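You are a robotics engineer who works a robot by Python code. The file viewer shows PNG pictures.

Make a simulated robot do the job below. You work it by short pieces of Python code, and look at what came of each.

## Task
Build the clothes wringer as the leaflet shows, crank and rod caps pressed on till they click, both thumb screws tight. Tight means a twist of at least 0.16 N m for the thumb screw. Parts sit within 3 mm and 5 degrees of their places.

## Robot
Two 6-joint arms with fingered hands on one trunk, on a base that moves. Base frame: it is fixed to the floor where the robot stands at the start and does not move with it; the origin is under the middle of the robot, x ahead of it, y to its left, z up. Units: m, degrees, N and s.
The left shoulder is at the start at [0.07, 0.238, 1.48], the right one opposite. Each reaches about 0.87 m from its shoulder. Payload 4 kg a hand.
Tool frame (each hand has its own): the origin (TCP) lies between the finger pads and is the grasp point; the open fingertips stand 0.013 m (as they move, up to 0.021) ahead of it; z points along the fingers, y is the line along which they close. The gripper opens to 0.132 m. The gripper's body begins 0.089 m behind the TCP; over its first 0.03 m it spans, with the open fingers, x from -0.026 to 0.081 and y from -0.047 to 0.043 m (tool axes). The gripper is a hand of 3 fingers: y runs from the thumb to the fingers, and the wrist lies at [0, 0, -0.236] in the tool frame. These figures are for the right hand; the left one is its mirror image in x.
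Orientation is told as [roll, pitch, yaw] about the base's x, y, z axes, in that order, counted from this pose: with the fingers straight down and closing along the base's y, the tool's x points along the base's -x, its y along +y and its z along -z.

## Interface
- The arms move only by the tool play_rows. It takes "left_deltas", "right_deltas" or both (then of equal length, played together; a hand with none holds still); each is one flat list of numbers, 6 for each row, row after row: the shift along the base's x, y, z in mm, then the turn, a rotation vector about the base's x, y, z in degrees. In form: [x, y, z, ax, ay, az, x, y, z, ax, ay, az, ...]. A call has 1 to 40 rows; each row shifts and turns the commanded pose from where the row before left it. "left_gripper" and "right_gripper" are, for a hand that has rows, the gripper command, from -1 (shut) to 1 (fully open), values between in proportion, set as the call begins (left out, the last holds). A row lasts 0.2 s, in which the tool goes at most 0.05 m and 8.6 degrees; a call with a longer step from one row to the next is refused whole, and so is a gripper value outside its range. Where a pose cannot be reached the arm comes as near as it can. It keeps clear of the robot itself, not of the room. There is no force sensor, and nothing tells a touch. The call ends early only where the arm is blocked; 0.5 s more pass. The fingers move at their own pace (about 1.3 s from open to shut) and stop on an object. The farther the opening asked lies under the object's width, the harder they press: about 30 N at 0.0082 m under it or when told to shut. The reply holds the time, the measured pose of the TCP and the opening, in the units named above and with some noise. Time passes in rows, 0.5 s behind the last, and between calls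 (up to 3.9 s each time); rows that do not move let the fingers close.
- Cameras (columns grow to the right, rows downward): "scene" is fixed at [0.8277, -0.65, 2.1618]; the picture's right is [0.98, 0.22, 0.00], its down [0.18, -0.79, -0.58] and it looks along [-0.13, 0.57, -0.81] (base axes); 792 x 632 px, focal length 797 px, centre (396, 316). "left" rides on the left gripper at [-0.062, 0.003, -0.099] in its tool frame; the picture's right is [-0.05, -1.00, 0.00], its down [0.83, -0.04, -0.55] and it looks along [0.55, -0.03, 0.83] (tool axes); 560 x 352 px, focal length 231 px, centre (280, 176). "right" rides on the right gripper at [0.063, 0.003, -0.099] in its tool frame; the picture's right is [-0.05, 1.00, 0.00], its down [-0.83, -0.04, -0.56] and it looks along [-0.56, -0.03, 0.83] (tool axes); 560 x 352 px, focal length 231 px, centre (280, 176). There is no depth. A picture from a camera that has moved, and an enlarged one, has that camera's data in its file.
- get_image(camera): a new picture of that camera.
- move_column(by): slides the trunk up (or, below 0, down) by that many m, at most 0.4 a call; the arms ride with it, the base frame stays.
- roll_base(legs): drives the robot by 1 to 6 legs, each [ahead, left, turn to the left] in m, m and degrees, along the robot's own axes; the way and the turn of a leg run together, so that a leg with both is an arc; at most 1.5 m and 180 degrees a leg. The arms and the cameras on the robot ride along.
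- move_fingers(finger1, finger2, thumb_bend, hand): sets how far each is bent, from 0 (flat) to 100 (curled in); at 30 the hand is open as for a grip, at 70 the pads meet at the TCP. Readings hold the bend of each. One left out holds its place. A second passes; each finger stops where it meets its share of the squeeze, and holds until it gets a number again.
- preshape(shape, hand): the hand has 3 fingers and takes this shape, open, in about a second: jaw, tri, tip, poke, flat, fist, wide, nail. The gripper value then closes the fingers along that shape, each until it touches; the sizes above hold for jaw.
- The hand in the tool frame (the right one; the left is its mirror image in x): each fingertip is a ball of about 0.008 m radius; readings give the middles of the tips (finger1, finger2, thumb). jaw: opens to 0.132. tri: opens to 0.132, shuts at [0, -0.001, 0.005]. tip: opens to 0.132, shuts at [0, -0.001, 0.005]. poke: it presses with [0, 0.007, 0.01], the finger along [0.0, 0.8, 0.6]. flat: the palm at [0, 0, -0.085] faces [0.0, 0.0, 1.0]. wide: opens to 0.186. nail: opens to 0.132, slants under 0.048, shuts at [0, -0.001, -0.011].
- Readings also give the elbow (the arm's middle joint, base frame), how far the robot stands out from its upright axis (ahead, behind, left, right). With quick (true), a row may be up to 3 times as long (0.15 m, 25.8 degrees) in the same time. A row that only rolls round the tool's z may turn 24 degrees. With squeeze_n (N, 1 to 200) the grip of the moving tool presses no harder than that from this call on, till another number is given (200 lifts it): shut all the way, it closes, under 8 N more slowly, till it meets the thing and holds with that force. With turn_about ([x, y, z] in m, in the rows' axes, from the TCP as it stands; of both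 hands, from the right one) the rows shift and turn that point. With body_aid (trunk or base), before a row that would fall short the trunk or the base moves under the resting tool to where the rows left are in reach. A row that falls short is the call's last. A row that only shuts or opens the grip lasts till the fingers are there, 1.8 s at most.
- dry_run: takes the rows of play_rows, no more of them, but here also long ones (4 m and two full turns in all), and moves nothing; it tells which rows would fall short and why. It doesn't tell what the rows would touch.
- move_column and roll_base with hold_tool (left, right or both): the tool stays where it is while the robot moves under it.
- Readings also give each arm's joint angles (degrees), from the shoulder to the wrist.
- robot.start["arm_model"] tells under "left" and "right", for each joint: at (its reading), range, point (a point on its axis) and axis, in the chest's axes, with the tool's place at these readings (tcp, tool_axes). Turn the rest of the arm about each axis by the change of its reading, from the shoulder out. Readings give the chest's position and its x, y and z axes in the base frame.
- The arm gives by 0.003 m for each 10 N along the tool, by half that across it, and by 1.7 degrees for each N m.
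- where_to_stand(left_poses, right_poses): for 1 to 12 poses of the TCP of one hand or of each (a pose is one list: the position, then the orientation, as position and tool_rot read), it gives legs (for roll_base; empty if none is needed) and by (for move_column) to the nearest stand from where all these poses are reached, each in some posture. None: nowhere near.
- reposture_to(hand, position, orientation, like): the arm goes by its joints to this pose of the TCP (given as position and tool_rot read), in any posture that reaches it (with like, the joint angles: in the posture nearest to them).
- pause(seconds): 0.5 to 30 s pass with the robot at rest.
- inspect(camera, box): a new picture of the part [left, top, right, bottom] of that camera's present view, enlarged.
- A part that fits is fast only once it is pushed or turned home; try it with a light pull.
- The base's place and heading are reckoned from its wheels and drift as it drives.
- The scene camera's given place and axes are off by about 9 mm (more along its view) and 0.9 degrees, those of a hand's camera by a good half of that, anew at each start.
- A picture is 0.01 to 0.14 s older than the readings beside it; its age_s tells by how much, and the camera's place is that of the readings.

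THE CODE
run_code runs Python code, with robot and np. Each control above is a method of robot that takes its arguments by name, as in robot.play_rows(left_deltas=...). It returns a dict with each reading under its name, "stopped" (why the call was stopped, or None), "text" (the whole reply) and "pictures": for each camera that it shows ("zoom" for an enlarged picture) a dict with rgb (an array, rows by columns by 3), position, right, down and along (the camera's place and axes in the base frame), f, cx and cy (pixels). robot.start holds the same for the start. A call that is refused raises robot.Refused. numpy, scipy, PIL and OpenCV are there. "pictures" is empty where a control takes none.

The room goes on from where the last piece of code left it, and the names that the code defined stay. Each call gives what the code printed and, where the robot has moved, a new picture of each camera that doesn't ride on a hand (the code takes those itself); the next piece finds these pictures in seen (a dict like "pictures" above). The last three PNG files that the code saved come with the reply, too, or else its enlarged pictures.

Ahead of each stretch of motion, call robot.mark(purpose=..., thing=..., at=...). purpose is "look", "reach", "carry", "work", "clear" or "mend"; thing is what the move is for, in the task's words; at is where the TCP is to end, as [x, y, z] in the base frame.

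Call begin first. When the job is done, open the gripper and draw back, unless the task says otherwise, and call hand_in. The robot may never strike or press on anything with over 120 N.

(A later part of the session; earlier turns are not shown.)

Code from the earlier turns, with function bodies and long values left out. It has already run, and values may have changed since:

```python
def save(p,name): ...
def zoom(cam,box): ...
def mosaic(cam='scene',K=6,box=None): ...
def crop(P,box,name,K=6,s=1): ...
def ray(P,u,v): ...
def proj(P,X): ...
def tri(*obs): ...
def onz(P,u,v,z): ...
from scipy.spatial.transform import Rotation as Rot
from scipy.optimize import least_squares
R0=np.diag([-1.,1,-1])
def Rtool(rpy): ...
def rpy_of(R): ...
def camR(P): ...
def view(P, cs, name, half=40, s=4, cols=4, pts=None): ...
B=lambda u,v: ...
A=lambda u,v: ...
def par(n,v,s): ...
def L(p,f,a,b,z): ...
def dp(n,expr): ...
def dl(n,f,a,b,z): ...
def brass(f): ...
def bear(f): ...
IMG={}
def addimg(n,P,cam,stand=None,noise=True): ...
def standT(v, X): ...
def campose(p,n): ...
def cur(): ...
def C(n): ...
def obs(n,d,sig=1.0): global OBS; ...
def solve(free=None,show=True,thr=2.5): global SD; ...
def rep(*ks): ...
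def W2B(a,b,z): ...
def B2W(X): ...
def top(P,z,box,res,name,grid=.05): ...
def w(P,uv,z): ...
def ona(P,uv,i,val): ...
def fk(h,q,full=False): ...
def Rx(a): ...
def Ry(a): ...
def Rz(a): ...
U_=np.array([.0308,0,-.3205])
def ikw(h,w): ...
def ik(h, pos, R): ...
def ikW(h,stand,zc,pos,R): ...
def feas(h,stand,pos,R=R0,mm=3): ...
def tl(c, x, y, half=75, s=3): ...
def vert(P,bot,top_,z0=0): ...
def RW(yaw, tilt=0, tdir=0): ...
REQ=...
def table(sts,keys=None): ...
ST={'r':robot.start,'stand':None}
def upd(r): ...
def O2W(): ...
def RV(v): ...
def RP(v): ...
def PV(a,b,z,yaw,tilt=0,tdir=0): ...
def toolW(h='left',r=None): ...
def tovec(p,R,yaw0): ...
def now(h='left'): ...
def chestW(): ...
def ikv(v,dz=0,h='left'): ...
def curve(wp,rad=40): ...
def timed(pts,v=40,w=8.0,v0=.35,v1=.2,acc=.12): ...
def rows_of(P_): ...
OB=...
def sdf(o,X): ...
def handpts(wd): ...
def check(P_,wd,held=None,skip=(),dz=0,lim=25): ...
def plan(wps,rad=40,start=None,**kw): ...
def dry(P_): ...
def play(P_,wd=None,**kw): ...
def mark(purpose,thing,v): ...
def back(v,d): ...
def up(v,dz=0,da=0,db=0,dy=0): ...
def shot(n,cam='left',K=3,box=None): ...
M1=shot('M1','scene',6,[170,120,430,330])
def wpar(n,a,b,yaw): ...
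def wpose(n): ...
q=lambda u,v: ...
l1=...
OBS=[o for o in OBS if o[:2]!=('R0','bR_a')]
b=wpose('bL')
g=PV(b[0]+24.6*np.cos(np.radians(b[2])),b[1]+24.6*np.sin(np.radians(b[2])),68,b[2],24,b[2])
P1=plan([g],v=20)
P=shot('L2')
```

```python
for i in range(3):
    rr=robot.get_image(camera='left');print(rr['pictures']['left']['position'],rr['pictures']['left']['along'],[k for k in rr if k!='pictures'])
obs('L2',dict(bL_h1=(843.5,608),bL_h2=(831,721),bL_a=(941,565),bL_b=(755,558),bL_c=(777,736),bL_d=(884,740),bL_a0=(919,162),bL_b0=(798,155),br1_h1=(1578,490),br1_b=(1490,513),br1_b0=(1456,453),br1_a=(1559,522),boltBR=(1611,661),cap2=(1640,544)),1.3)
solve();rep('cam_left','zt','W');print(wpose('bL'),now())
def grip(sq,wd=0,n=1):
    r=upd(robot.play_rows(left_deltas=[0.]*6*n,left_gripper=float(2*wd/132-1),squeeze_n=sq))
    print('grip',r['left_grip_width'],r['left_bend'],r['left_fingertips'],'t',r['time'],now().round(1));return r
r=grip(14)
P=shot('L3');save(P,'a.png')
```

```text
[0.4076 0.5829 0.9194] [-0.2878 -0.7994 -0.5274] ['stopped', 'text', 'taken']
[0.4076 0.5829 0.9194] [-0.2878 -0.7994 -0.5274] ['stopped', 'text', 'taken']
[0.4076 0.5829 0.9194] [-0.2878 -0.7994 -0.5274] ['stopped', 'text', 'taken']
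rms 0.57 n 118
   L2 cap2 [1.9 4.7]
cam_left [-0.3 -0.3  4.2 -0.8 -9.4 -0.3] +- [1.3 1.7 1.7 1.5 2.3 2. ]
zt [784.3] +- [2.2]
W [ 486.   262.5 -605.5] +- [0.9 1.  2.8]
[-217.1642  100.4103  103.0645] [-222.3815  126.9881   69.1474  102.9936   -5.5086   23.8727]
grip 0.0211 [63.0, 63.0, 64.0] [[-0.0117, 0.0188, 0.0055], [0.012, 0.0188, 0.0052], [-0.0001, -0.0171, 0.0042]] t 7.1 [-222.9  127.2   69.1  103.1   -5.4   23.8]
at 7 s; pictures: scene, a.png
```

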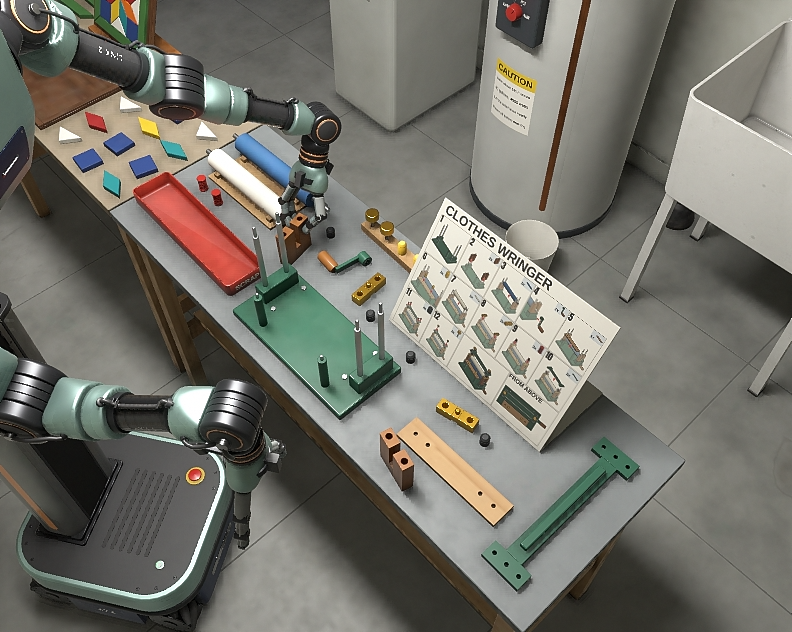

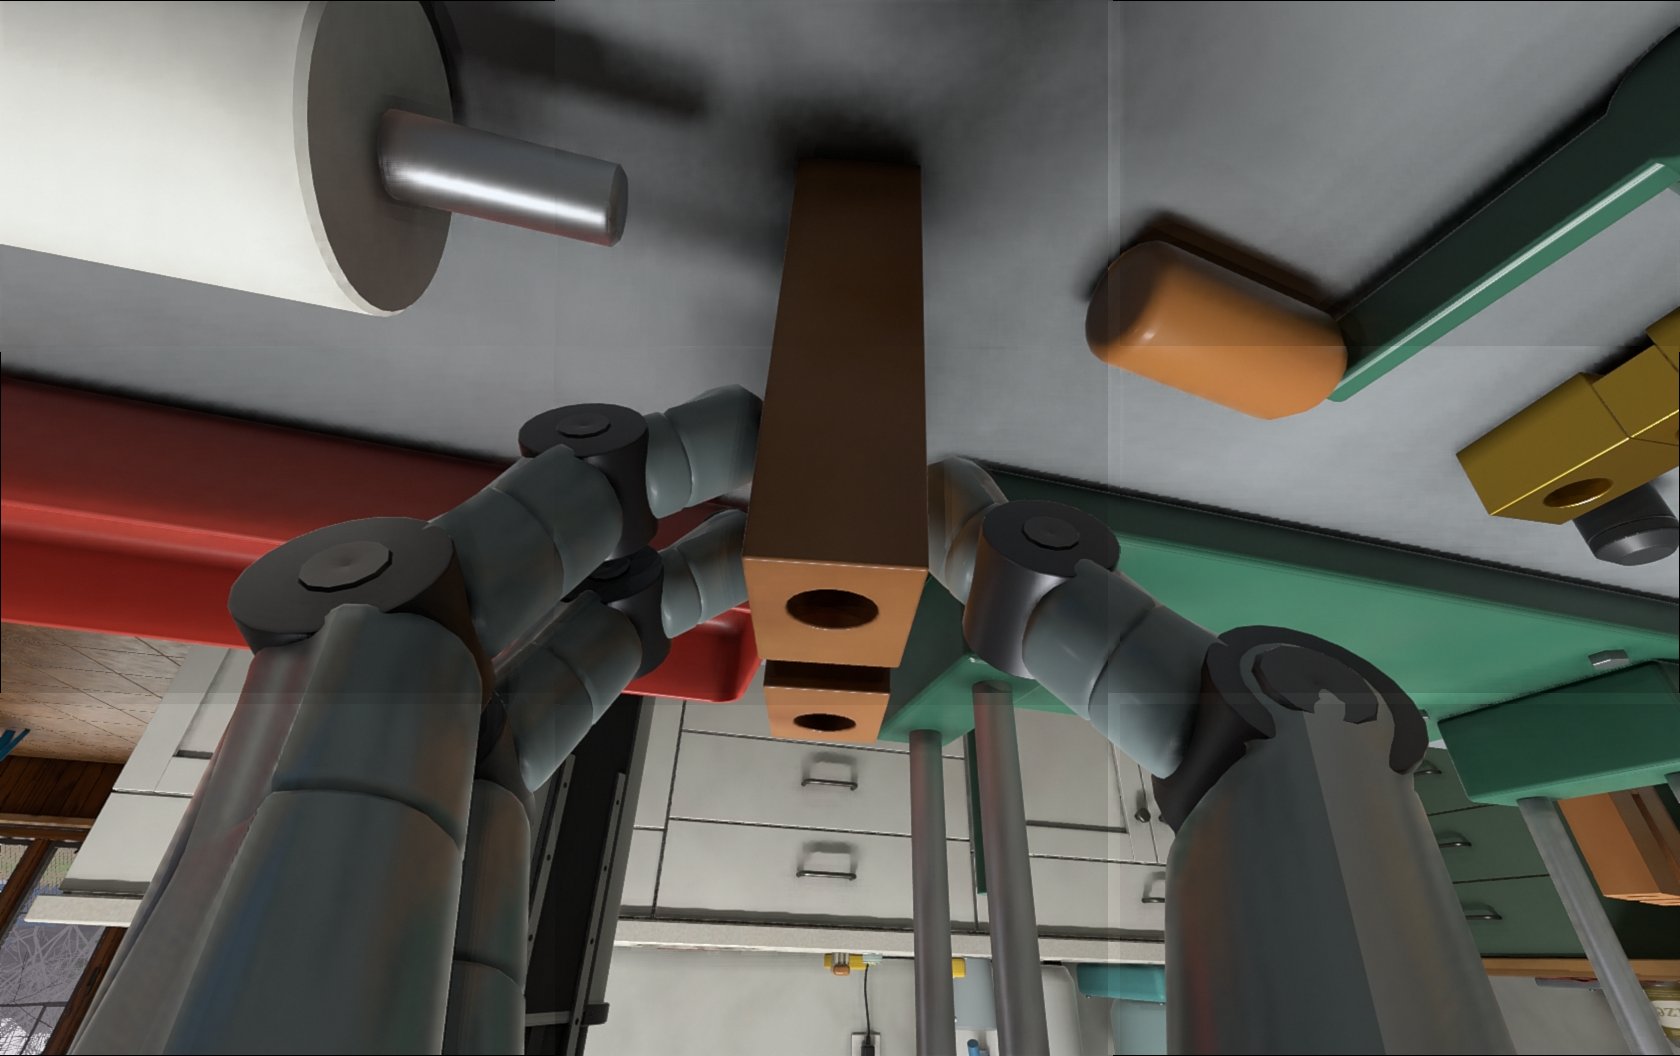

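```python
OBS=[o for o in OBS if o[:2]!=('L2','cap2')]
def CW(n):  # camera in W, mm
    P=C(n);p=cur();Rw=Rz(np.degrees(p['W'][2])).T;Q=dict(P)
    Q.update(position=B2W(P['position'])*1000,right=Rw@P['right'],down=Rw@P['down'],along=Rw@P['along']);return Q
def fitpose(ob,p0,R_,sp=20,sr=10,show=True):
    # ob: list of (cam, model point mm, uv, sigma)
    def f(x):
        R=RV(x[3:])@R_;return np.concatenate([(proj(c,R@m+p0+x[:3])-uv)/s for c,m,uv,s in ob]+[x[:3]/sp,x[3:]/sr])
    s=least_squares(f,np.zeros(6));sd=np.sqrt(np.diag(np.linalg.inv(s.jac.T@s.jac)));R=RV(s.x[3:])@R_
    if show: print('pose',(p0+s.x[:3]).round(2),'rot(xyz)',Rot.from_matrix(R).as_euler('ZYX',degrees=True)[::-1].round(2),'sd',sd.round(2),'res',s.fun[:-6].round(1))
    return p0+s.x[:3],R
def inhand(p,R):
    tp,tR=toolW();return tR.T@(p-tp*1000),tR.T@R
def tool_for(H_,p,R,yaw0):
    tR=R@H_[1].T;return tovec((np.array(p)-tR@H_[0])/1000,tR,yaw0)
def heldbox(H_,half,cen,n=(5,2,4)):
    g_=np.stack(np.meshgrid(*[np.linspace(-h,h,k) for h,k in zip(half,n)]),-1).reshape(-1,3)+cen
    return np.c_[g_@H_[1].T+H_[0],np.zeros(len(g_))]
BE=dict(h1=(28,0,89.5),h2=(-28,0,89.5),a=(41.8,-11.8,89.5),b=(41.8,11.8,89.5),c=(-41.8,11.8,89.5),d=(-41.8,-11.8,89.5),a0=(41.8,-11.8,0),b0=(41.8,11.8,0),c0=(-41.8,11.8,0),d0=(-41.8,-11.8,0))
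c3=CW('L3');u=dict(h1=(832,609),h2=(824.5,722.5),a=(928,569),b=(743,559),c=(770,737),d=(877,742),a0=(921,166),b0=(798,158))
p,R=fitpose([(c3,np.array(BE[k]),v,1) for k,v in u.items()],np.array([-217,100,0.]),Rz(103))
Hh_=inhand(p,R);held=heldbox(Hh_,(42,12,44.7),(0,0,44.7))
tgt=tool_for(Hh_,(-150,0,245),Rz(-90),-90);print(tgt)
n0=now()
P1=plan([up(n0,50),PV(-235,95,215,40,6,120),PV(-200,10,318,-60,20,-90),tgt],rad=[40,120,60])
check(P1,22,held,skip=['bL','table']);dry(P1)
```

```text
pose [-216.84  100.34    0.85] rot(xyz) [ -1.12  -0.   103.13] sd [0.16 0.18 0.13 0.09 0.1  0.11] res [ 0.3  1.   0.2 -0.2  0.2  0.3 -0.4 -1.   2.1 -0.4 -2.1  0.7 -1.3 -0.3  0.9 -0.1]
[-151.5379  -27.5743  313.2805  -89.8183   -1.1755  -24.406 ]
rows 29 clear {'plate': (21, 1.0), 'tray': (22, 1.7), 'rodLB': (8, 27.3), 'rodLF': (10, 26.7)} | joint margin -9.7 at 0 [ 28.  33.  19.  47. -79. 116.] q7 [116, 88, -39]
every row is in reach
left fingertips at the last pose, as now bent (base frame): [[0.356, 0.307, 1.089], [0.368, 0.325, 1.099], [0.332, 0.336, 1.094]]
at 7 s; pictures: scene
```

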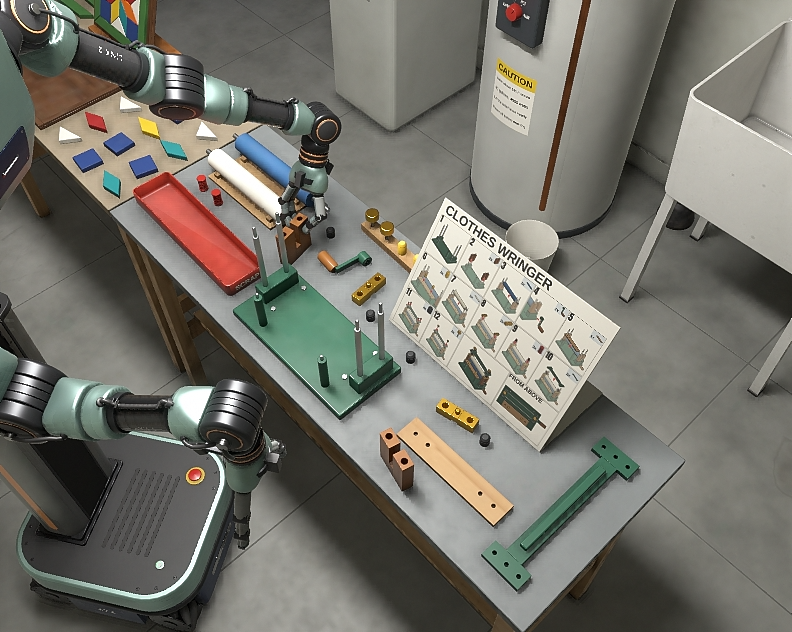

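```python
print([round(ikv(v)[1]) for v in P1])
mark('carry','left bearing block',tgt);r=play(P1)
P=shot('L4');save(P,'a.png')
def sz(c,n=None,half=60,name='b.png',K=1):
    uv=proj(S0c(),W2B(*(np.array(c)/1000)));z=zoom('scene',[float(uv[0]-66),float(uv[1]-52.6667),float(uv[0]+66),float(uv[1]+52.6667)])
    addimg(n,z,'scene')
    if name: save(z,name)
    return z
def S0c():
    P=C('M0');P.update(f=P['f']/6,cx=396,cy=316);return P
z=sz((-150,0,260),'S4')
```

```text
[-10, 6, 20, 26, 27, 29, 30, 29, 26, 23, 20, 17, 14, 11, 8, 5, 3, 1, 2, 4, 8, 10, 7, 6, 5, 4, 4, 4, 4, 4]
at [-152.   -29.7  314.6  -89.9   -0.9  -24.1] err [-0.4 -2.1  1.4 -0.1  0.3  0.3] grip 0.0208 t 14.0 zc 1.479
at 14 s; pictures: scene, a.png, b.png
```

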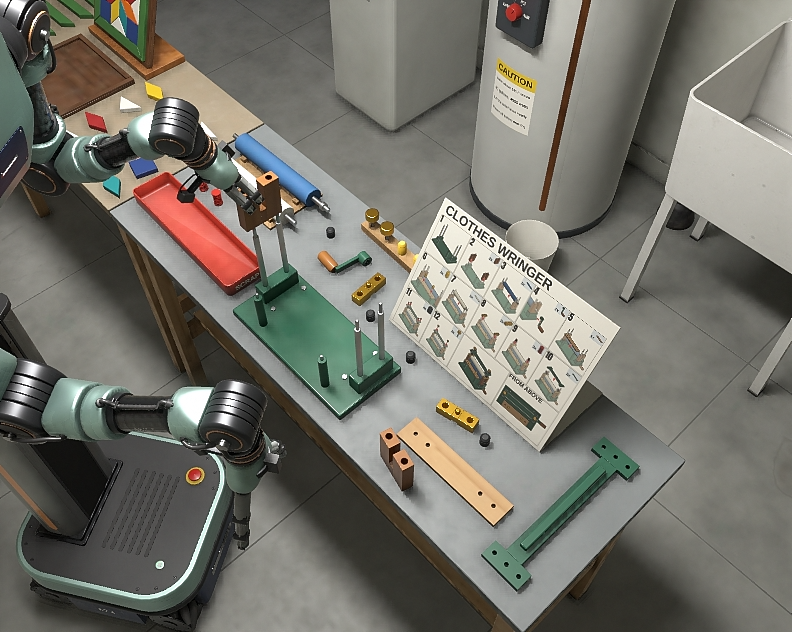

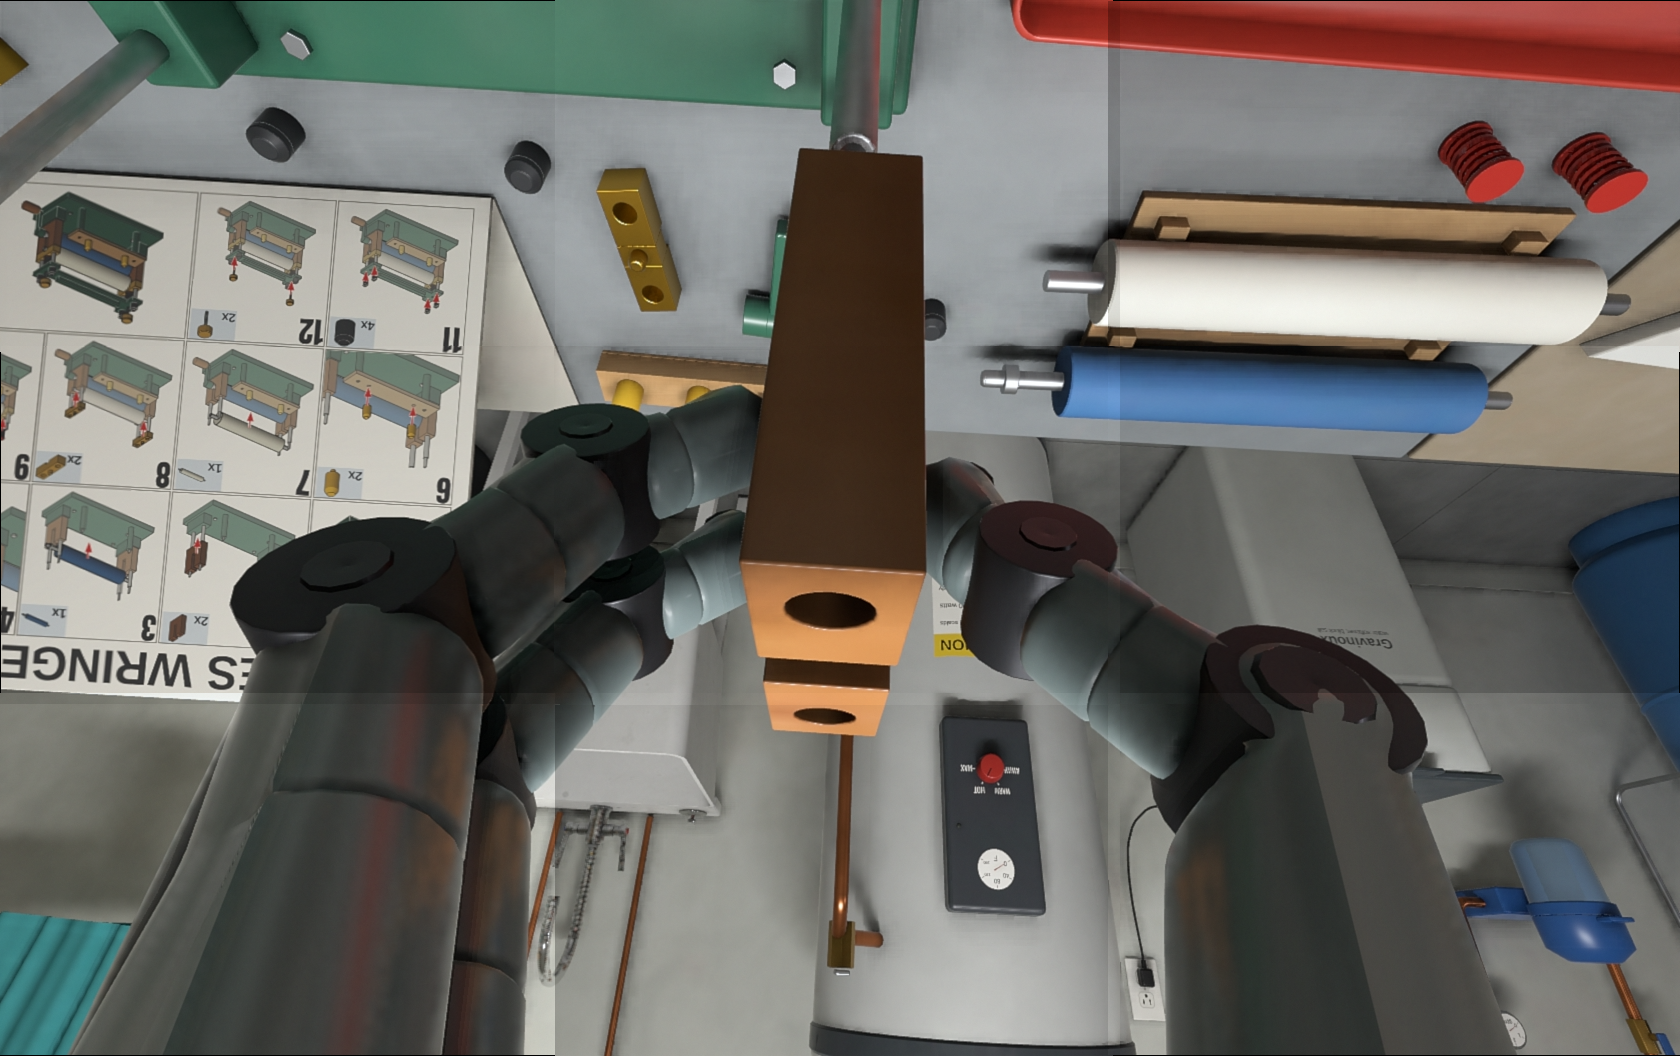

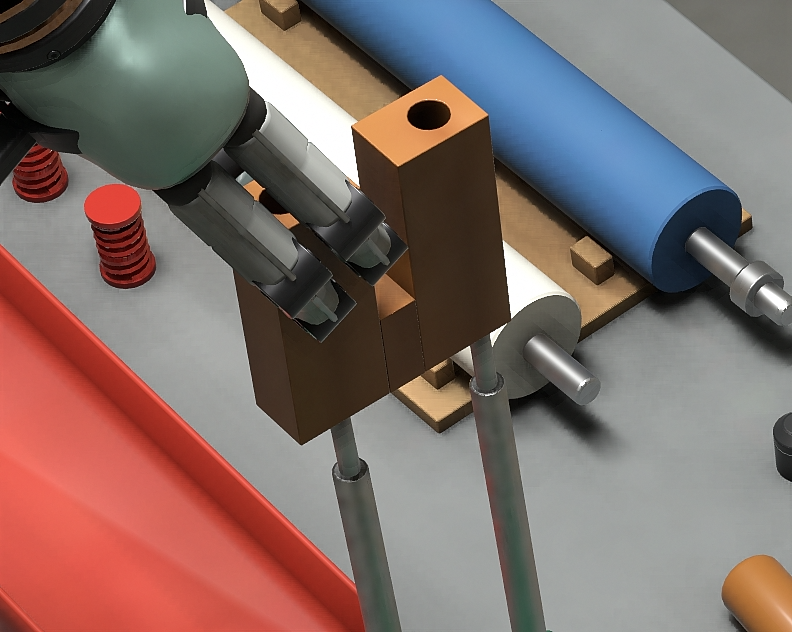

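```python
par('sph',.035,1)
for n,(a,b) in dict(sp1=(-531,66),sp2=(-465,66)).items():
    par(n,[a/1000,b/1000],1);dp(n,"L(p,'W',p['%s'][0],p['%s'][1],p['sph'])"%(n,n));dp(n+'_0',"L(p,'W',p['%s'][0],p['%s'][1],0)"%(n,n))
def freept(n,X): par(n,np.array(X)/1000,1);dp(n,"L(p,'W',*p['%s'])"%n)
freept('wE',(-265,140,33));freept('bE',(-245,222,33))
obs('M1',dict(sp1=(1140+67.5,780+287),sp2=(1140+156,780+374),bE=(1140+832,780+483.5)))
obs('M0',dict(sp1_0=tl((780+435,720+378),1150,778)))
obs('S4',dict(wE=(588,390),sp2=(112.5,204)))
l4=dict(boltBL=(784,75),boltBR=(295,45),cap3=(266,145),cap2=(523,178),br1_h1=(624,213),br1_h2=(652,294),sp2=(1495,180),sp1=(1616,190))
obs('L4',l4,1.2);obs('L1',dict(wE=(694,155)),2);obs('L2',dict(wE=(615,201)),2)
solve();rep('cam_left','cam_scene','zt','W','n_L4','wE','sph')
c4,s4=CW('L4'),CW('S4')
u=dict(h1=(830,610),h2=(824.5,716),a=(925,573),b=(741,562),c=(771,730),d=(877,735),a0=(922,156),b0=(800,148))
us=dict(h2=(428.5,114.5),c=(488,114),d=(442,75),c0=(510,316),b0=(301,445),a0=(257,403))
o1=[(c4,np.array(BE[k]),v,1) for k,v in u.items()];o2=[(s4,np.array(BE[k]),v,1) for k,v in us.items()]
fitpose(o1,np.array([-150,0,245.]),Rz(-90));fitpose(o2,np.array([-150,0,245.]),Rz(-90));p,R=fitpose(o1+o2,np.array([-150,0,245.]),Rz(-90))
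print(Rot.from_matrix(R@Rz(90)).as_rotvec(degrees=True))
view(IMG['L4']['P'],list(l4.values()),'a.png',half=32,s=4,cols=4)
```

```text
rms 0.5 n 133
cam_left [ 0.3 -0.8  5.5 -0.5 -9.7 -0.4] +- [0.6 1.4 1.  1.4 2.  1.6]
cam_scene [ 8.8 -3.8 21.9 14.   6.3  2.9] +- [2.6 1.9 2.5 1.1 1.4 1.9]
zt [783.1] +- [1.8]
W [ 486.   261.9 -605.9] +- [0.5 0.4 2.3]
n_L4 [ 0.   0.2 -0.1 -0.4  0.4  0. ] +- [0.3 0.3 0.3 1.  0.9 0.8]
wE [-266.2  141.2   31.8] +- [0.5 0.4 0.5]
sph [34.9] +- [0.7]
pose [-151.78   -6.25  243.51] rot(xyz) [ -0.57  -1.79 -89.9 ] sd [0.16 0.18 0.13 0.09 0.1  0.11] res [ 0.5  0.8  0.3  0.1  0.8  0.1 -1.1 -0.8  1.8 -1.  -2.   0.5  0.2  0.1 -0.5  0.2]
pose [-153.9    -5.54  241.83] rot(xyz) [ -1.62  -1.32 -89.41] sd [2.77 1.55 3.29 0.32 0.36 0.37] res [ 0.5  0.5  0.4  0.6 -1.3 -1.   0.4  0.7  0.7 -0.5 -0.7 -0.2]
pose [-151.88   -6.46  243.59] rot(xyz) [ -0.65  -1.78 -89.87] sd [0.14 0.13 0.1  0.08 0.09 0.1 ] res [ 0.3  0.6  0.3  0.2  0.8 -0.1 -1.6 -1.3  1.8 -1.  -1.9  0.7  0.8 -0.7 -0.1 -0.6  0.7 -1.6  0.7 -1.4 -0.6 -2.4  1.9  2.6  0.3 -0.9 -0.6 -0.1]
[-1.7787  0.6455  0.1242]
at 14 s; pictures: a.png
```

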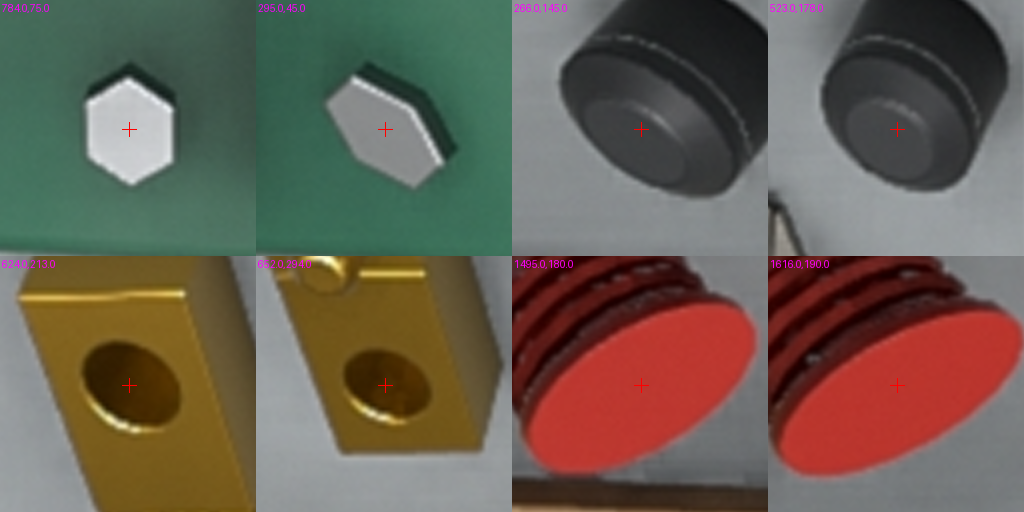

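```python
obs('L4',dict(cap3=(264.7,148),cap2=(521,180.5)),1.2);solve()
c4,s4=CW('L4'),CW('S4')
o1=[(c4,np.array(BE[k]),v,1) for k,v in u.items()];o2=[(s4,np.array(BE[k]),v,1.5) for k,v in us.items()]
p,R=fitpose(o1+o2,np.array([-150,0,245.]),Rz(-90));Hh_=inhand(p,R)
t1=tool_for(Hh_,(-150,0,241),Rz(-90),-90);t2=tool_for(Hh_,(-150,0,195),Rz(-90),-90)
P1=np.vstack([plan([t1],v=5),plan([t2],start=t1,v=8)[1:]]);check(P1,22)
mark('carry','left bearing block',t2);r=play(P1)
P=shot('L5');save(P,'a.png');z=sz((-150,0,230),'S5')
```

```text
rms 0.48 n 133
pose [-151.98   -6.46  243.48] rot(xyz) [ -0.65  -1.79 -89.89] sd [0.14 0.15 0.11 0.08 0.09 0.11] res [ 0.4  0.8  0.4  0.3  0.8  0.  -1.4 -1.   1.9 -0.8 -1.9  0.8  0.5 -0.2 -0.3 -0.1  0.5 -0.7  0.5 -0.5 -0.3 -1.2  1.2  2.   0.3 -0.4 -0.3  0.1]
rows 12 clear {'rodLF': (16, 12.0)} | joint margin 3.9 at 0 [ -16.    6.  140.  -15. -109.  -39.] q7 [-39, -38, -37]
at [-149.7  -25.7  265.5  -89.8   -1.7  -26. ] err [ 1.7 -0.7 -1.2  0.1 -0.1 -0.1] grip 0.0208 t 16.9 zc 1.479
at 17 s; pictures: scene, a.png, b.png
```

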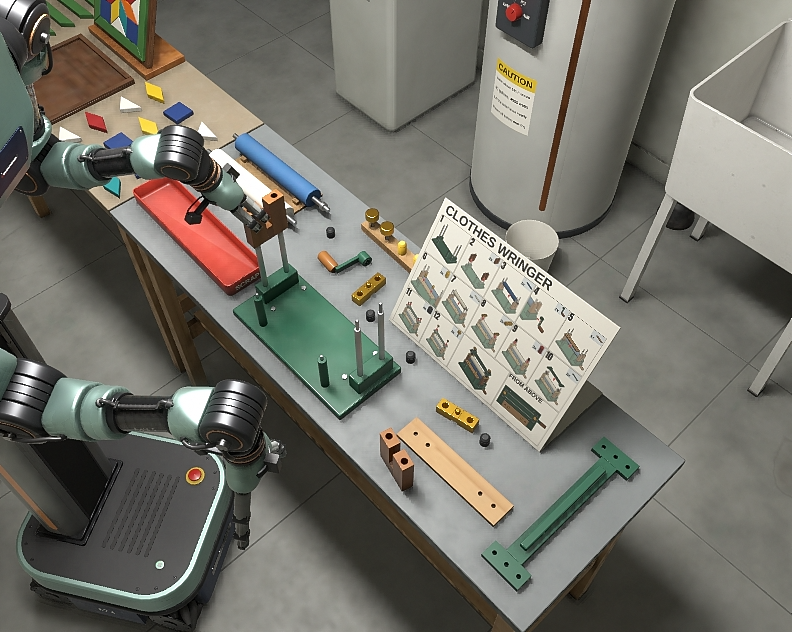

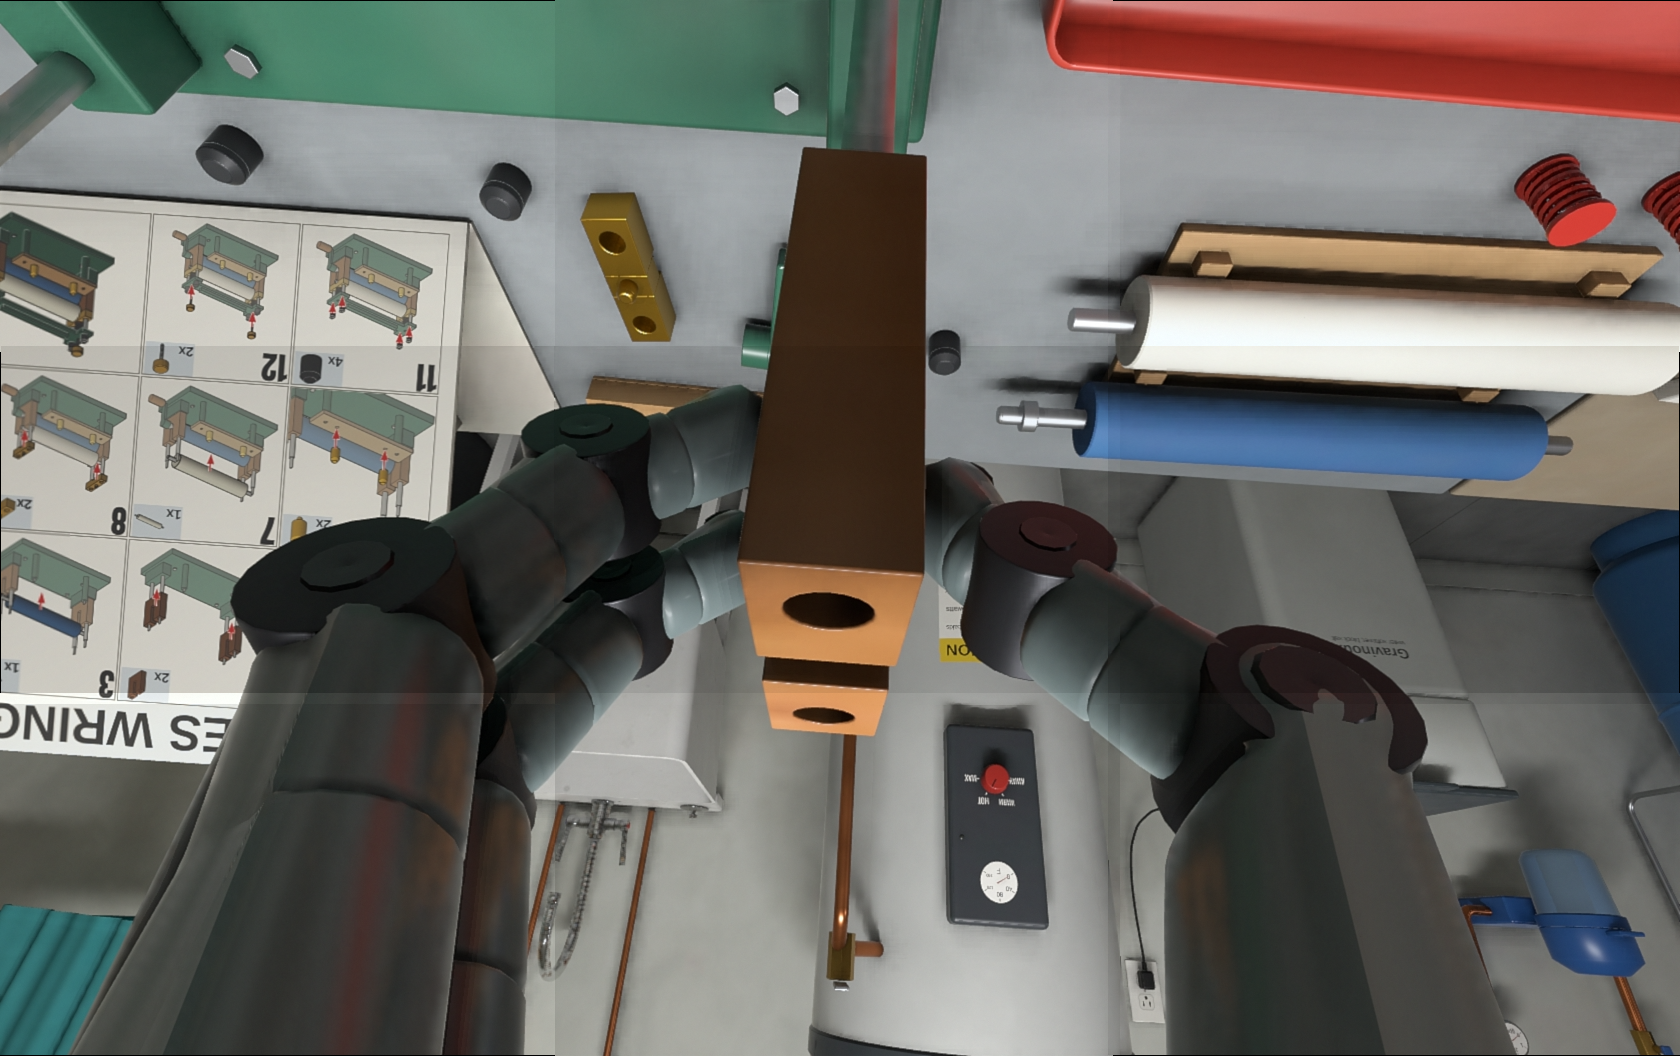

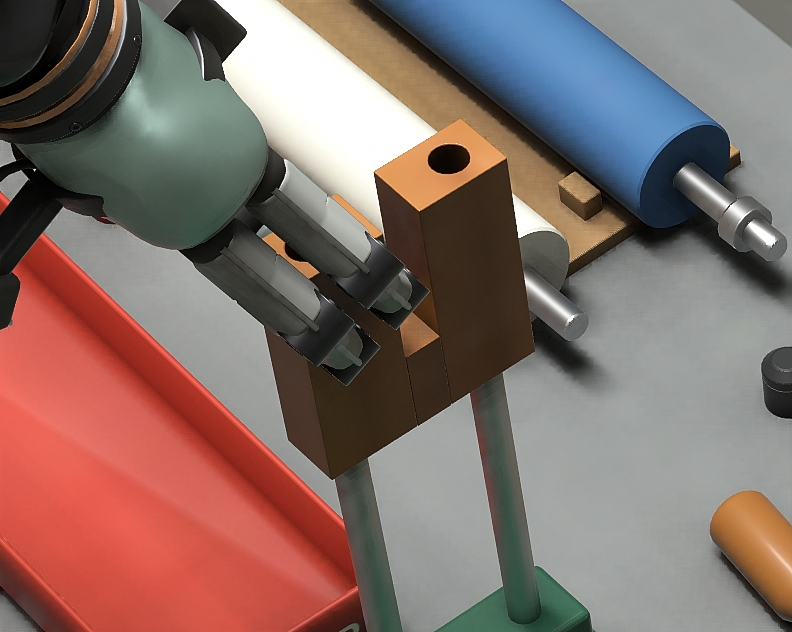

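```python
def toolcam(n):
    Q=CW(n);tp,tR=toolW('left',IMG[n].get('r',ST['r']));Q=dict(Q)
    Q.update(position=tR.T@(Q['position']-tp*1000),right=tR.T@Q['right'],down=tR.T@Q['down'],along=tR.T@Q['along']);return Q
IMG['S5']['r']=ST['r']
m1,s5=toolcam('M1'),toolcam('S5')
for uv in[(675,196),(647,180),(688,108),(700,187)]:
    print(uv,[ (ray(m1,1140+uv[0],780+uv[1])[0]+ray(m1,1140+uv[0],780+uv[1])[1]*(y-m1['position'][1])/ray(m1,1140+uv[0],780+uv[1])[1][1]).round(1) for y in(-9,9)])
for uv in[(247,33),(222,60)]:
    print(uv,[ (ray(s5,*uv)[0]+ray(s5,*uv)[1]*(y-s5['position'][1])/ray(s5,*uv)[1][1]).round(1) for y in(-9,9)])
# knuckles
l1t=toolcam('L1')
print('f distal',tri((m1,1140+551,780+357),(l1t,475,428))[0],'thumb distal',tri((m1,1140+762,780+443),(l1t,1163,541))[0],'thumb mid',tri((m1,1140+812,780+388),(l1t,1430,720))[0],'f mid',tri((m1,1140+546,780+266),(l1t,226,586))[0])
def onx(c,uv,x):
    o,d=ray(c,*uv);return (o+d*(x-o[0])/d[0]).round(1)
l3t=toolcam('L3')
print('open54',onx(l1t,(475,428),-22),onx(l1t,(226,586),-23),onx(l1t,(1163,541),-10),onx(l1t,(1430,720),-12))
print('w21',onx(l3t,(583,425),-22),onx(l3t,(345,568),-23),onx(l3t,(1051,533),-10),onx(l3t,(1315,680),-12))
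l0t=CW('L0');IMG['L0']['r']=robot.start;l0t=toolcam('L0');print('w132',onx(l0t,(364,580),-22),onx(l0t,(196,806),-23),onx(l0t,(1838,740),-10),onx(l0t,(1935,975),-12))
```

```text
(675, 196) [array([  47.5,   -9. , -107.7]), array([ 20.8,   9. , -93.5])]
(647, 180) [array([  65.6,   -9. , -117.9]), array([  39.3,    9. , -103.9])]
(688, 108) [array([  49.6,   -9. , -140.6]), array([  22.9,    9. , -127. ])]
(700, 187) [array([  33.7,   -9. , -107.8]), array([  6.7,   9. , -93.6])]
(247, 33) [array([ 42.8,  -9. , -89. ]), array([  42.2,    9. , -108.9])]
(222, 60) [array([ 31.8,  -9. , -89.4]), array([  31.4,    9. , -109.4])]
f distal [-5.189  63.0791  4.3109] thumb distal [ -0.0917 -39.4228 -12.734 ] thumb mid [ -0.1734 -55.0722 -43.3371] f mid [ -2.8007  73.7238 -31.0864]
open54 [-22.   42.3 -24.8] [-23.   47.3 -54.1] [-10.  -38.4 -23.2] [-12.  -50.1 -52.4]
w21 [-22.   30.2 -24.1] [-23.   39.2 -52.5] [-10.  -24.9 -23.6] [-12.  -42.5 -49. ]
w132 [-22.   63.9 -24.4] [-23.   52.7 -54.1] [-10.  -69.  -21.3] [-12.  -54.9 -51.9]
at 17 s; pictures: none, as the robot has not moved
```

```python
def handpts(wd):
    yt=wd/2+7.5;S_=[];yd=np.interp(wd,[0,21,54,132],[22,30,42,67]);ym=np.interp(wd,[0,21,54,132],[36,41,49,55])
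    for x,sg in((12,1),(-12,1),(0,-1)):
        ch=np.array([[x,sg*yt,5,8.5],[x,sg*yd,-24,11],[x,sg*ym,-53,12.5],[x,sg*32,-95,12]])
        for a,b in zip(ch[:-1],ch[1:]): S_+=list(np.linspace(a,b,4))
    for z in(-114,-135): S_+=[[0,y,z,27] for y in(-19,0,17)]
    S_+=[[0,0,-165,38],[0,0,-200,40],[0,0,-236,56],[-45,0,-108,12],[-66,3,-106,18],[38,0,-115,10],[38,0,-132,10]]
    return np.array(S_,float)
t3=t2.copy();t3[2]+=60-195;t3[0]+=0.5
P1=plan([t3],v=22,v1=.12);check(P1,22)
mark('carry','left bearing block',t3);r=play(P1)
P=shot('L6');save(P,'a.png');z=sz((-150,0,140),'S6')
```

```text
rows 10 clear {'rodLF': (4, 2.0)} | joint margin 10.7 at 0 [-21.   3. 133. -18. -95. -37.] q7 [-37, -33, -30]
at [-150.9  -24.6  132.7  -89.7   -1.7  -26. ] err [-0.1  0.5  1.   0.1 -0.2 -0.1] grip 0.0214 t 19.1 zc 1.479
at 19 s; pictures: scene, a.png, b.png
```

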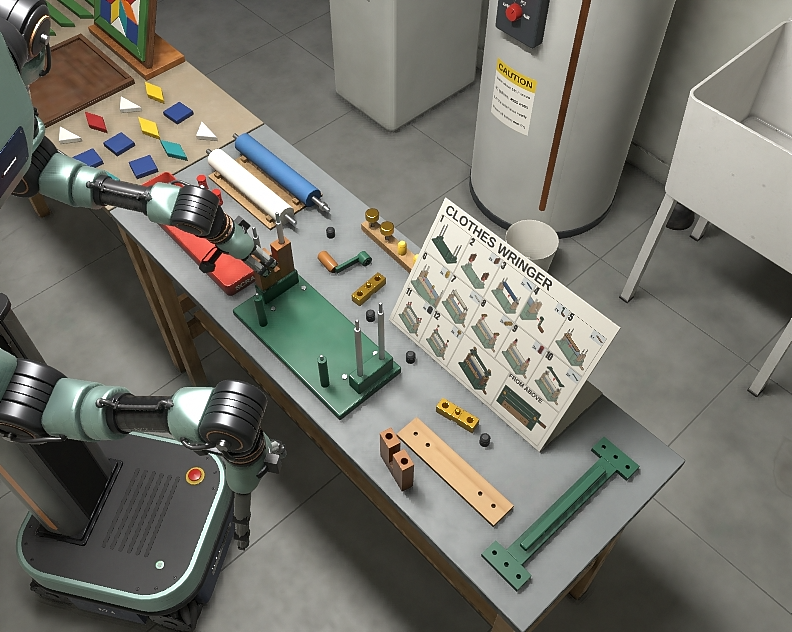

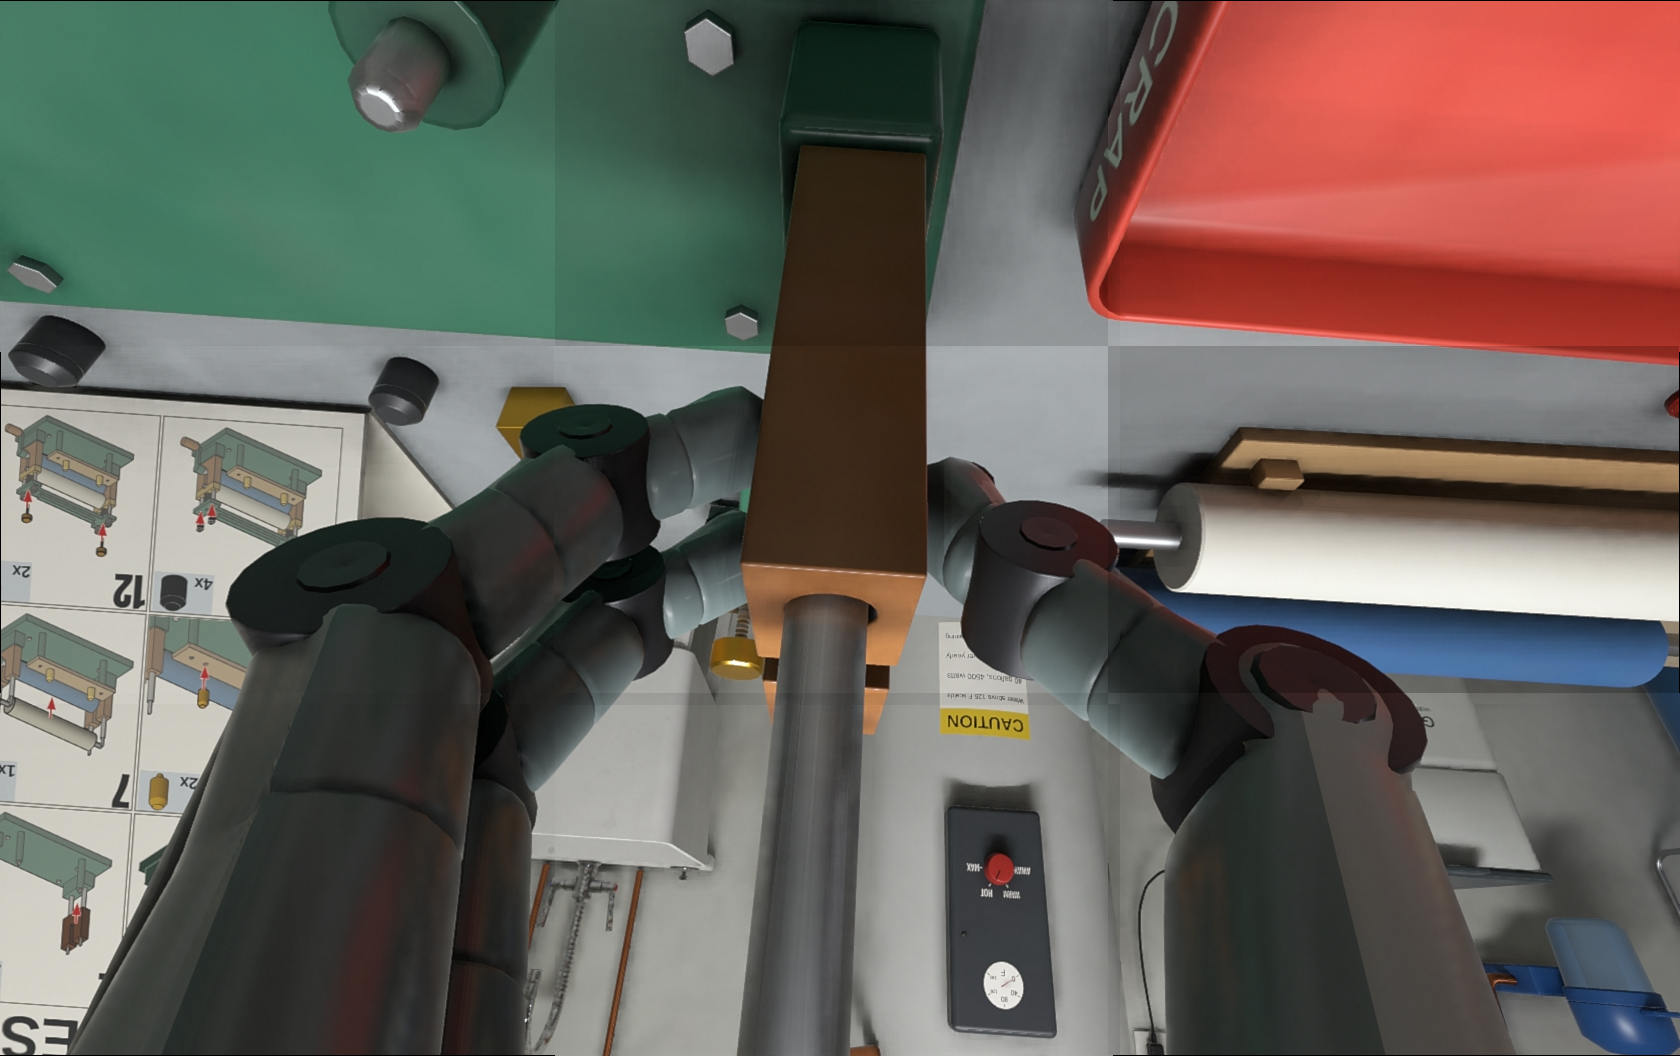

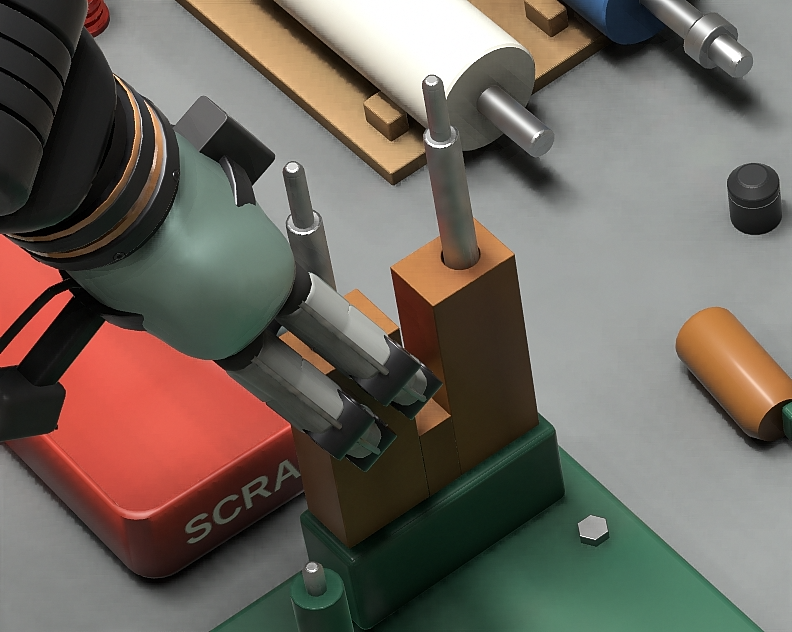

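```python
obs('L6',dict(pinL=(379,104),boltFL=(709,47),boltBL=(742,326),boltBR=(34,277)),1.5);solve();rep('cam_left','zt','W','zpin')
ZT=cur()['zt']
OB['bL']=((-150,0,105),(42,12,45),90)
G=dict(bR=((.30,-.088,.07),RW(166,24,166)),bRT=((.15,-.025,.315),RW(-90,25,-90)),blue=((-.425,.218,.033),R0),white=((-.433,.137,.033),R0),TC=((0,0,.262),R0),TC2=((0,.04,.262),R0),crank=((-.145,.135,.015),R0),crankT=((.25,.065,.1),R0),board=REQ['board'],boardT=((0,-.078,.14),R0),peg1=REQ['peg1'],peg2=REQ['peg2'],pegT=((-.068,-.078,.16),R0),br2=REQ['br2'],TR=((.15,0,.258),R0))
REQ.update(G)
table([(-.085,-.505,30),(-.1,-.505,28),(-.08,-.49,32),(-.1,-.49,30),(-.07,-.49,35),(-.09,-.5,32)],list(G))
for st in[(-.085,-.505,30),(-.1,-.505,28),(-.08,-.49,32),(-.1,-.49,30),(-.07,-.49,35)]: print(st,{k:round(float(max(ikW('left',st,zc,*v)[1] for zc in np.arange(1.132,1.495,.02))),1) for k,v in G.items()})
```

```text
rms 0.48 n 137
cam_left [ 0.1 -0.7  5.7  0.3 -9.2 -0.6] +- [0.5 1.4 0.9 1.1 1.9 1.5]
zt [782.9] +- [1.7]
W [ 485.9  262.  -604.9] +- [0.5 0.3 2.2]
zpin [118.6] +- [0.4]
         -0.09 -0.51 30 -0.10 -0.51 28 -0.08 -0.49 32 -0.10 -0.49 30 -0.07 -0.49 35 -0.09 -0.50 32
    blue      1.31-1.33      1.33-1.33      1.33-1.35      1.33-1.37      1.33-1.35      1.33-1.35
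   white      1.39-1.43      1.39-1.43      1.39-1.45      1.39-1.45      1.39-1.45      1.39-1.45
   crank      1.33-1.49      1.33-1.49      1.33-1.49      1.33-1.49      1.31-1.49      1.31-1.49
  crankT      1.27-1.47      1.27-1.45      1.27-1.47      1.27-1.47      1.27-1.47      1.27-1.45
  boardT      1.29-1.49      1.29-1.49      1.29-1.49      1.29-1.49      1.33-1.49      1.27-1.49
    peg1      1.13-1.37      1.13-1.37      1.13-1.39      1.13-1.39      1.13-1.37      1.13-1.37
    peg2      1.13-1.35      1.13-1.35      1.13-1.37      1.13-1.37      1.13-1.35      1.13-1.35
    pegT      1.41-1.49      1.41-1.49      1.39-1.49      1.39-1.49      1.39-1.49      1.39-1.49
      TC      1.45-1.49      1.45-1.49      1.41-1.49      1.41-1.49      1.37-1.49      1.39-1.49
      TR      1.49-1.49      1.47-1.49      1.49-1.49      1.49-1.49      1.49-1.49      1.49-1.49
      bR      1.17-1.49      1.17-1.49      1.17-1.49      1.17-1.49      1.19-1.49      1.17-1.49
     bRT      1.45-1.49      1.45-1.49      1.41-1.49      1.43-1.49      1.47-1.49      1.43-1.49
   board      1.13-1.21      1.13-1.19      1.13-1.23      1.13-1.19      1.13-1.21      1.13-1.17
     br2      1.13-1.27      1.13-1.25      1.13-1.29      1.13-1.27      1.13-1.27      1.13-1.25
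     TC2      1.45-1.49      1.47-1.49      1.43-1.49      1.43-1.49      1.37-1.49      1.39-1.49
(-0.085, -0.505, 30) {'bR': 22.7, 'bRT': 10.2, 'blue': 5.9, 'white': 15.3, 'TC': 23.5, 'TC2': 20.6, 'crank': 33.1, 'crankT': 25.1, 'board': 13.9, 'boardT': 29.1, 'peg1': 26.5, 'peg2': 25.7, 'pegT': 24.9, 'br2': 18.0, 'TR': 5.0}
(-0.1, -0.505, 28) {'bR': 24.2, 'bRT': 9.0, 'blue': 9.3, 'white': 15.6, 'TC': 21.8, 'TC2': 18.6, 'crank': 32.4, 'crankT': 24.7, 'board': 13.2, 'boardT': 29.2, 'peg1': 26.6, 'peg2': 25.7, 'pegT': 25.0, 'br2': 17.2, 'TR': 5.5}
(-0.08, -0.49, 32) {'bR': 19.7, 'bRT': 7.9, 'blue': 7.5, 'white': 16.4, 'TC': 21.6, 'TC2': 24.6, 'crank': 35.3, 'crankT': 26.9, 'board': 13.9, 'boardT': 27.4, 'peg1': 29.6, 'peg2': 27.0, 'pegT': 23.7, 'br2': 18.4, 'TR': 3.6}
(-0.1, -0.49, 30) {'bR': 20.5, 'bRT': 9.6, 'blue': 11.1, 'white': 18.0, 'TC': 20.9, 'TC2': 24.3, 'crank': 35.8, 'crankT': 24.2, 'board': 13.2, 'boardT': 26.9, 'peg1': 28.8, 'peg2': 26.5, 'pegT': 24.1, 'br2': 17.4, 'TR': 4.1}
(-0.07, -0.49, 35) {'bR': 17.7, 'bRT': 3.6, 'blue': 8.5, 'white': 18.3, 'TC': 16.3, 'TC2': 18.9, 'crank': 36.8, 'crankT': 25.6, 'board': 11.2, 'boardT': 26.1, 'peg1': 27.8, 'peg2': 25.1, 'pegT': 24.2, 'br2': 17.9, 'TR': 3.2}
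at 19 s; pictures: none, as the robot has not moved
```

```python
def armpts(v,dz=0):
    q,m=ikv(v,dz)
    if q is None: return np.zeros((0,4))
    c,Rc=chestW();sh=np.array([.0662,.2378,0]);el=sh+Ry(-q[0])@Rx(q[1])@U_
    sh,el=[(c+[0,0,dz]+Rc@x)*1000 for x in(sh,el)];wr=v[:3]-236*RP(v)[:,2]
    return np.vstack([np.c_[np.linspace(sh,el,5)[1:],[55,55,55,62]],np.c_[np.linspace(el,wr,7)[1:-1],[55,48,42,42,48]]])
def check(P_,wd,held=None,skip=(),dz=0,lim=25):
    H_=handpts(wd)
    if held is not None: H_=np.vstack([H_,held])
    best={}
    Pf=np.vstack([np.linspace(a,b,4)[:-1] for a,b in zip(P_[:-1],P_[1:])]+[P_[-1:]])
    for i,v in enumerate(Pf):
        A_=armpts(v,dz);X=np.vstack([H_[:,:3]@RP(v).T+v[:3],A_[:,:3]]);rr=np.r_[H_[:,3],A_[:,3]]
        for n,o in OB.items():
            if n in skip: continue
            dd=sdf(o,X)-rr;d=dd.min()
            if d<best.get(n,(lim,))[0]: best[n]=(round(float(d)),round(i/3,1),'arm' if dd.argmin()>=len(H_) else int(dd.argmin()))
    qs=[ikv(v,dz) for v in P_];ms=[m for q,m in qs];k=int(np.argmin(ms))
    print('rows',len(P_)-1,'clear',best,'| joint margin %.1f at %d'%(ms[k],k),None if qs[k][0] is None else qs[k][0].round(0),'q7',[None if q is None else round(q[5]) for q,m in (qs[0],qs[len(qs)//2],qs[-1])])
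def baseW():
    Rw,tw=O2W();x,y,h=ST['r']['robot x, y, heading'];X=Rw@[x,y,0]+tw;return np.array([X[0],X[1],h+np.degrees(np.arctan2(Rw[1,0],Rw[0,0]))])
NST=[0]
def roll(a,b,hd,**kw):
    s0=baseW();dh=hd-s0[2];d=Rz(s0[2]+dh/2).T@[a-s0[0],b-s0[1],0]
    r=upd(robot.roll_base(legs=[[round(float(d[0]),4),round(float(d[1]),4),round(float(dh),2)]],**kw))
    prev=cur()[ST['stand']] if ST['stand'] else np.zeros(3);NST[0]+=1;ST['stand']='st%d'%NST[0];par(ST['stand'],prev,np.array([.02,.02,.03]))
    print('base',s0.round(4),'->',baseW().round(4),'hand',now().round(1),'t',r['time']);return r
n0=now();e=PV(-140,-105,215,-125,14,-110)
P1=np.vstack([[n0],plan([back(n0,60),e],rad=50)]);check(P1,44,skip=['bL'])
mark('clear','left bearing block',e);r=play(P1,wd=46)
d_=np.array([-.09,-.495])-baseW()[:2];mark('reach','right bearing block',up(now(),0,d_[0]*1000+35,d_[1]*1000-5))
r=roll(-.09,-.495,30)
P=shot('L7');save(P,'a.png')
```

```text
rows 10 clear {'rodLF': (7, 0.0, 47)} | joint margin 13.3 at 10 [-27.  -6. 131. -13. -91. -75.] q7 [-30, -52, -75]
at [-141.4 -102.4  213.3 -125.3   -4.6  -13.3] err [-1.4  2.6 -1.7 -0.3  0.2 -0.1] grip 0.0461 t 22.4 zc 1.4797
base [-0.2519 -0.4846 34.7555] -> [-0.0978 -0.5023 29.6555] hand [  52.2 -125.7  213.8 -130.1   -5.5  -12.8] t 24.5
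at 24 s; pictures: scene, a.png
```

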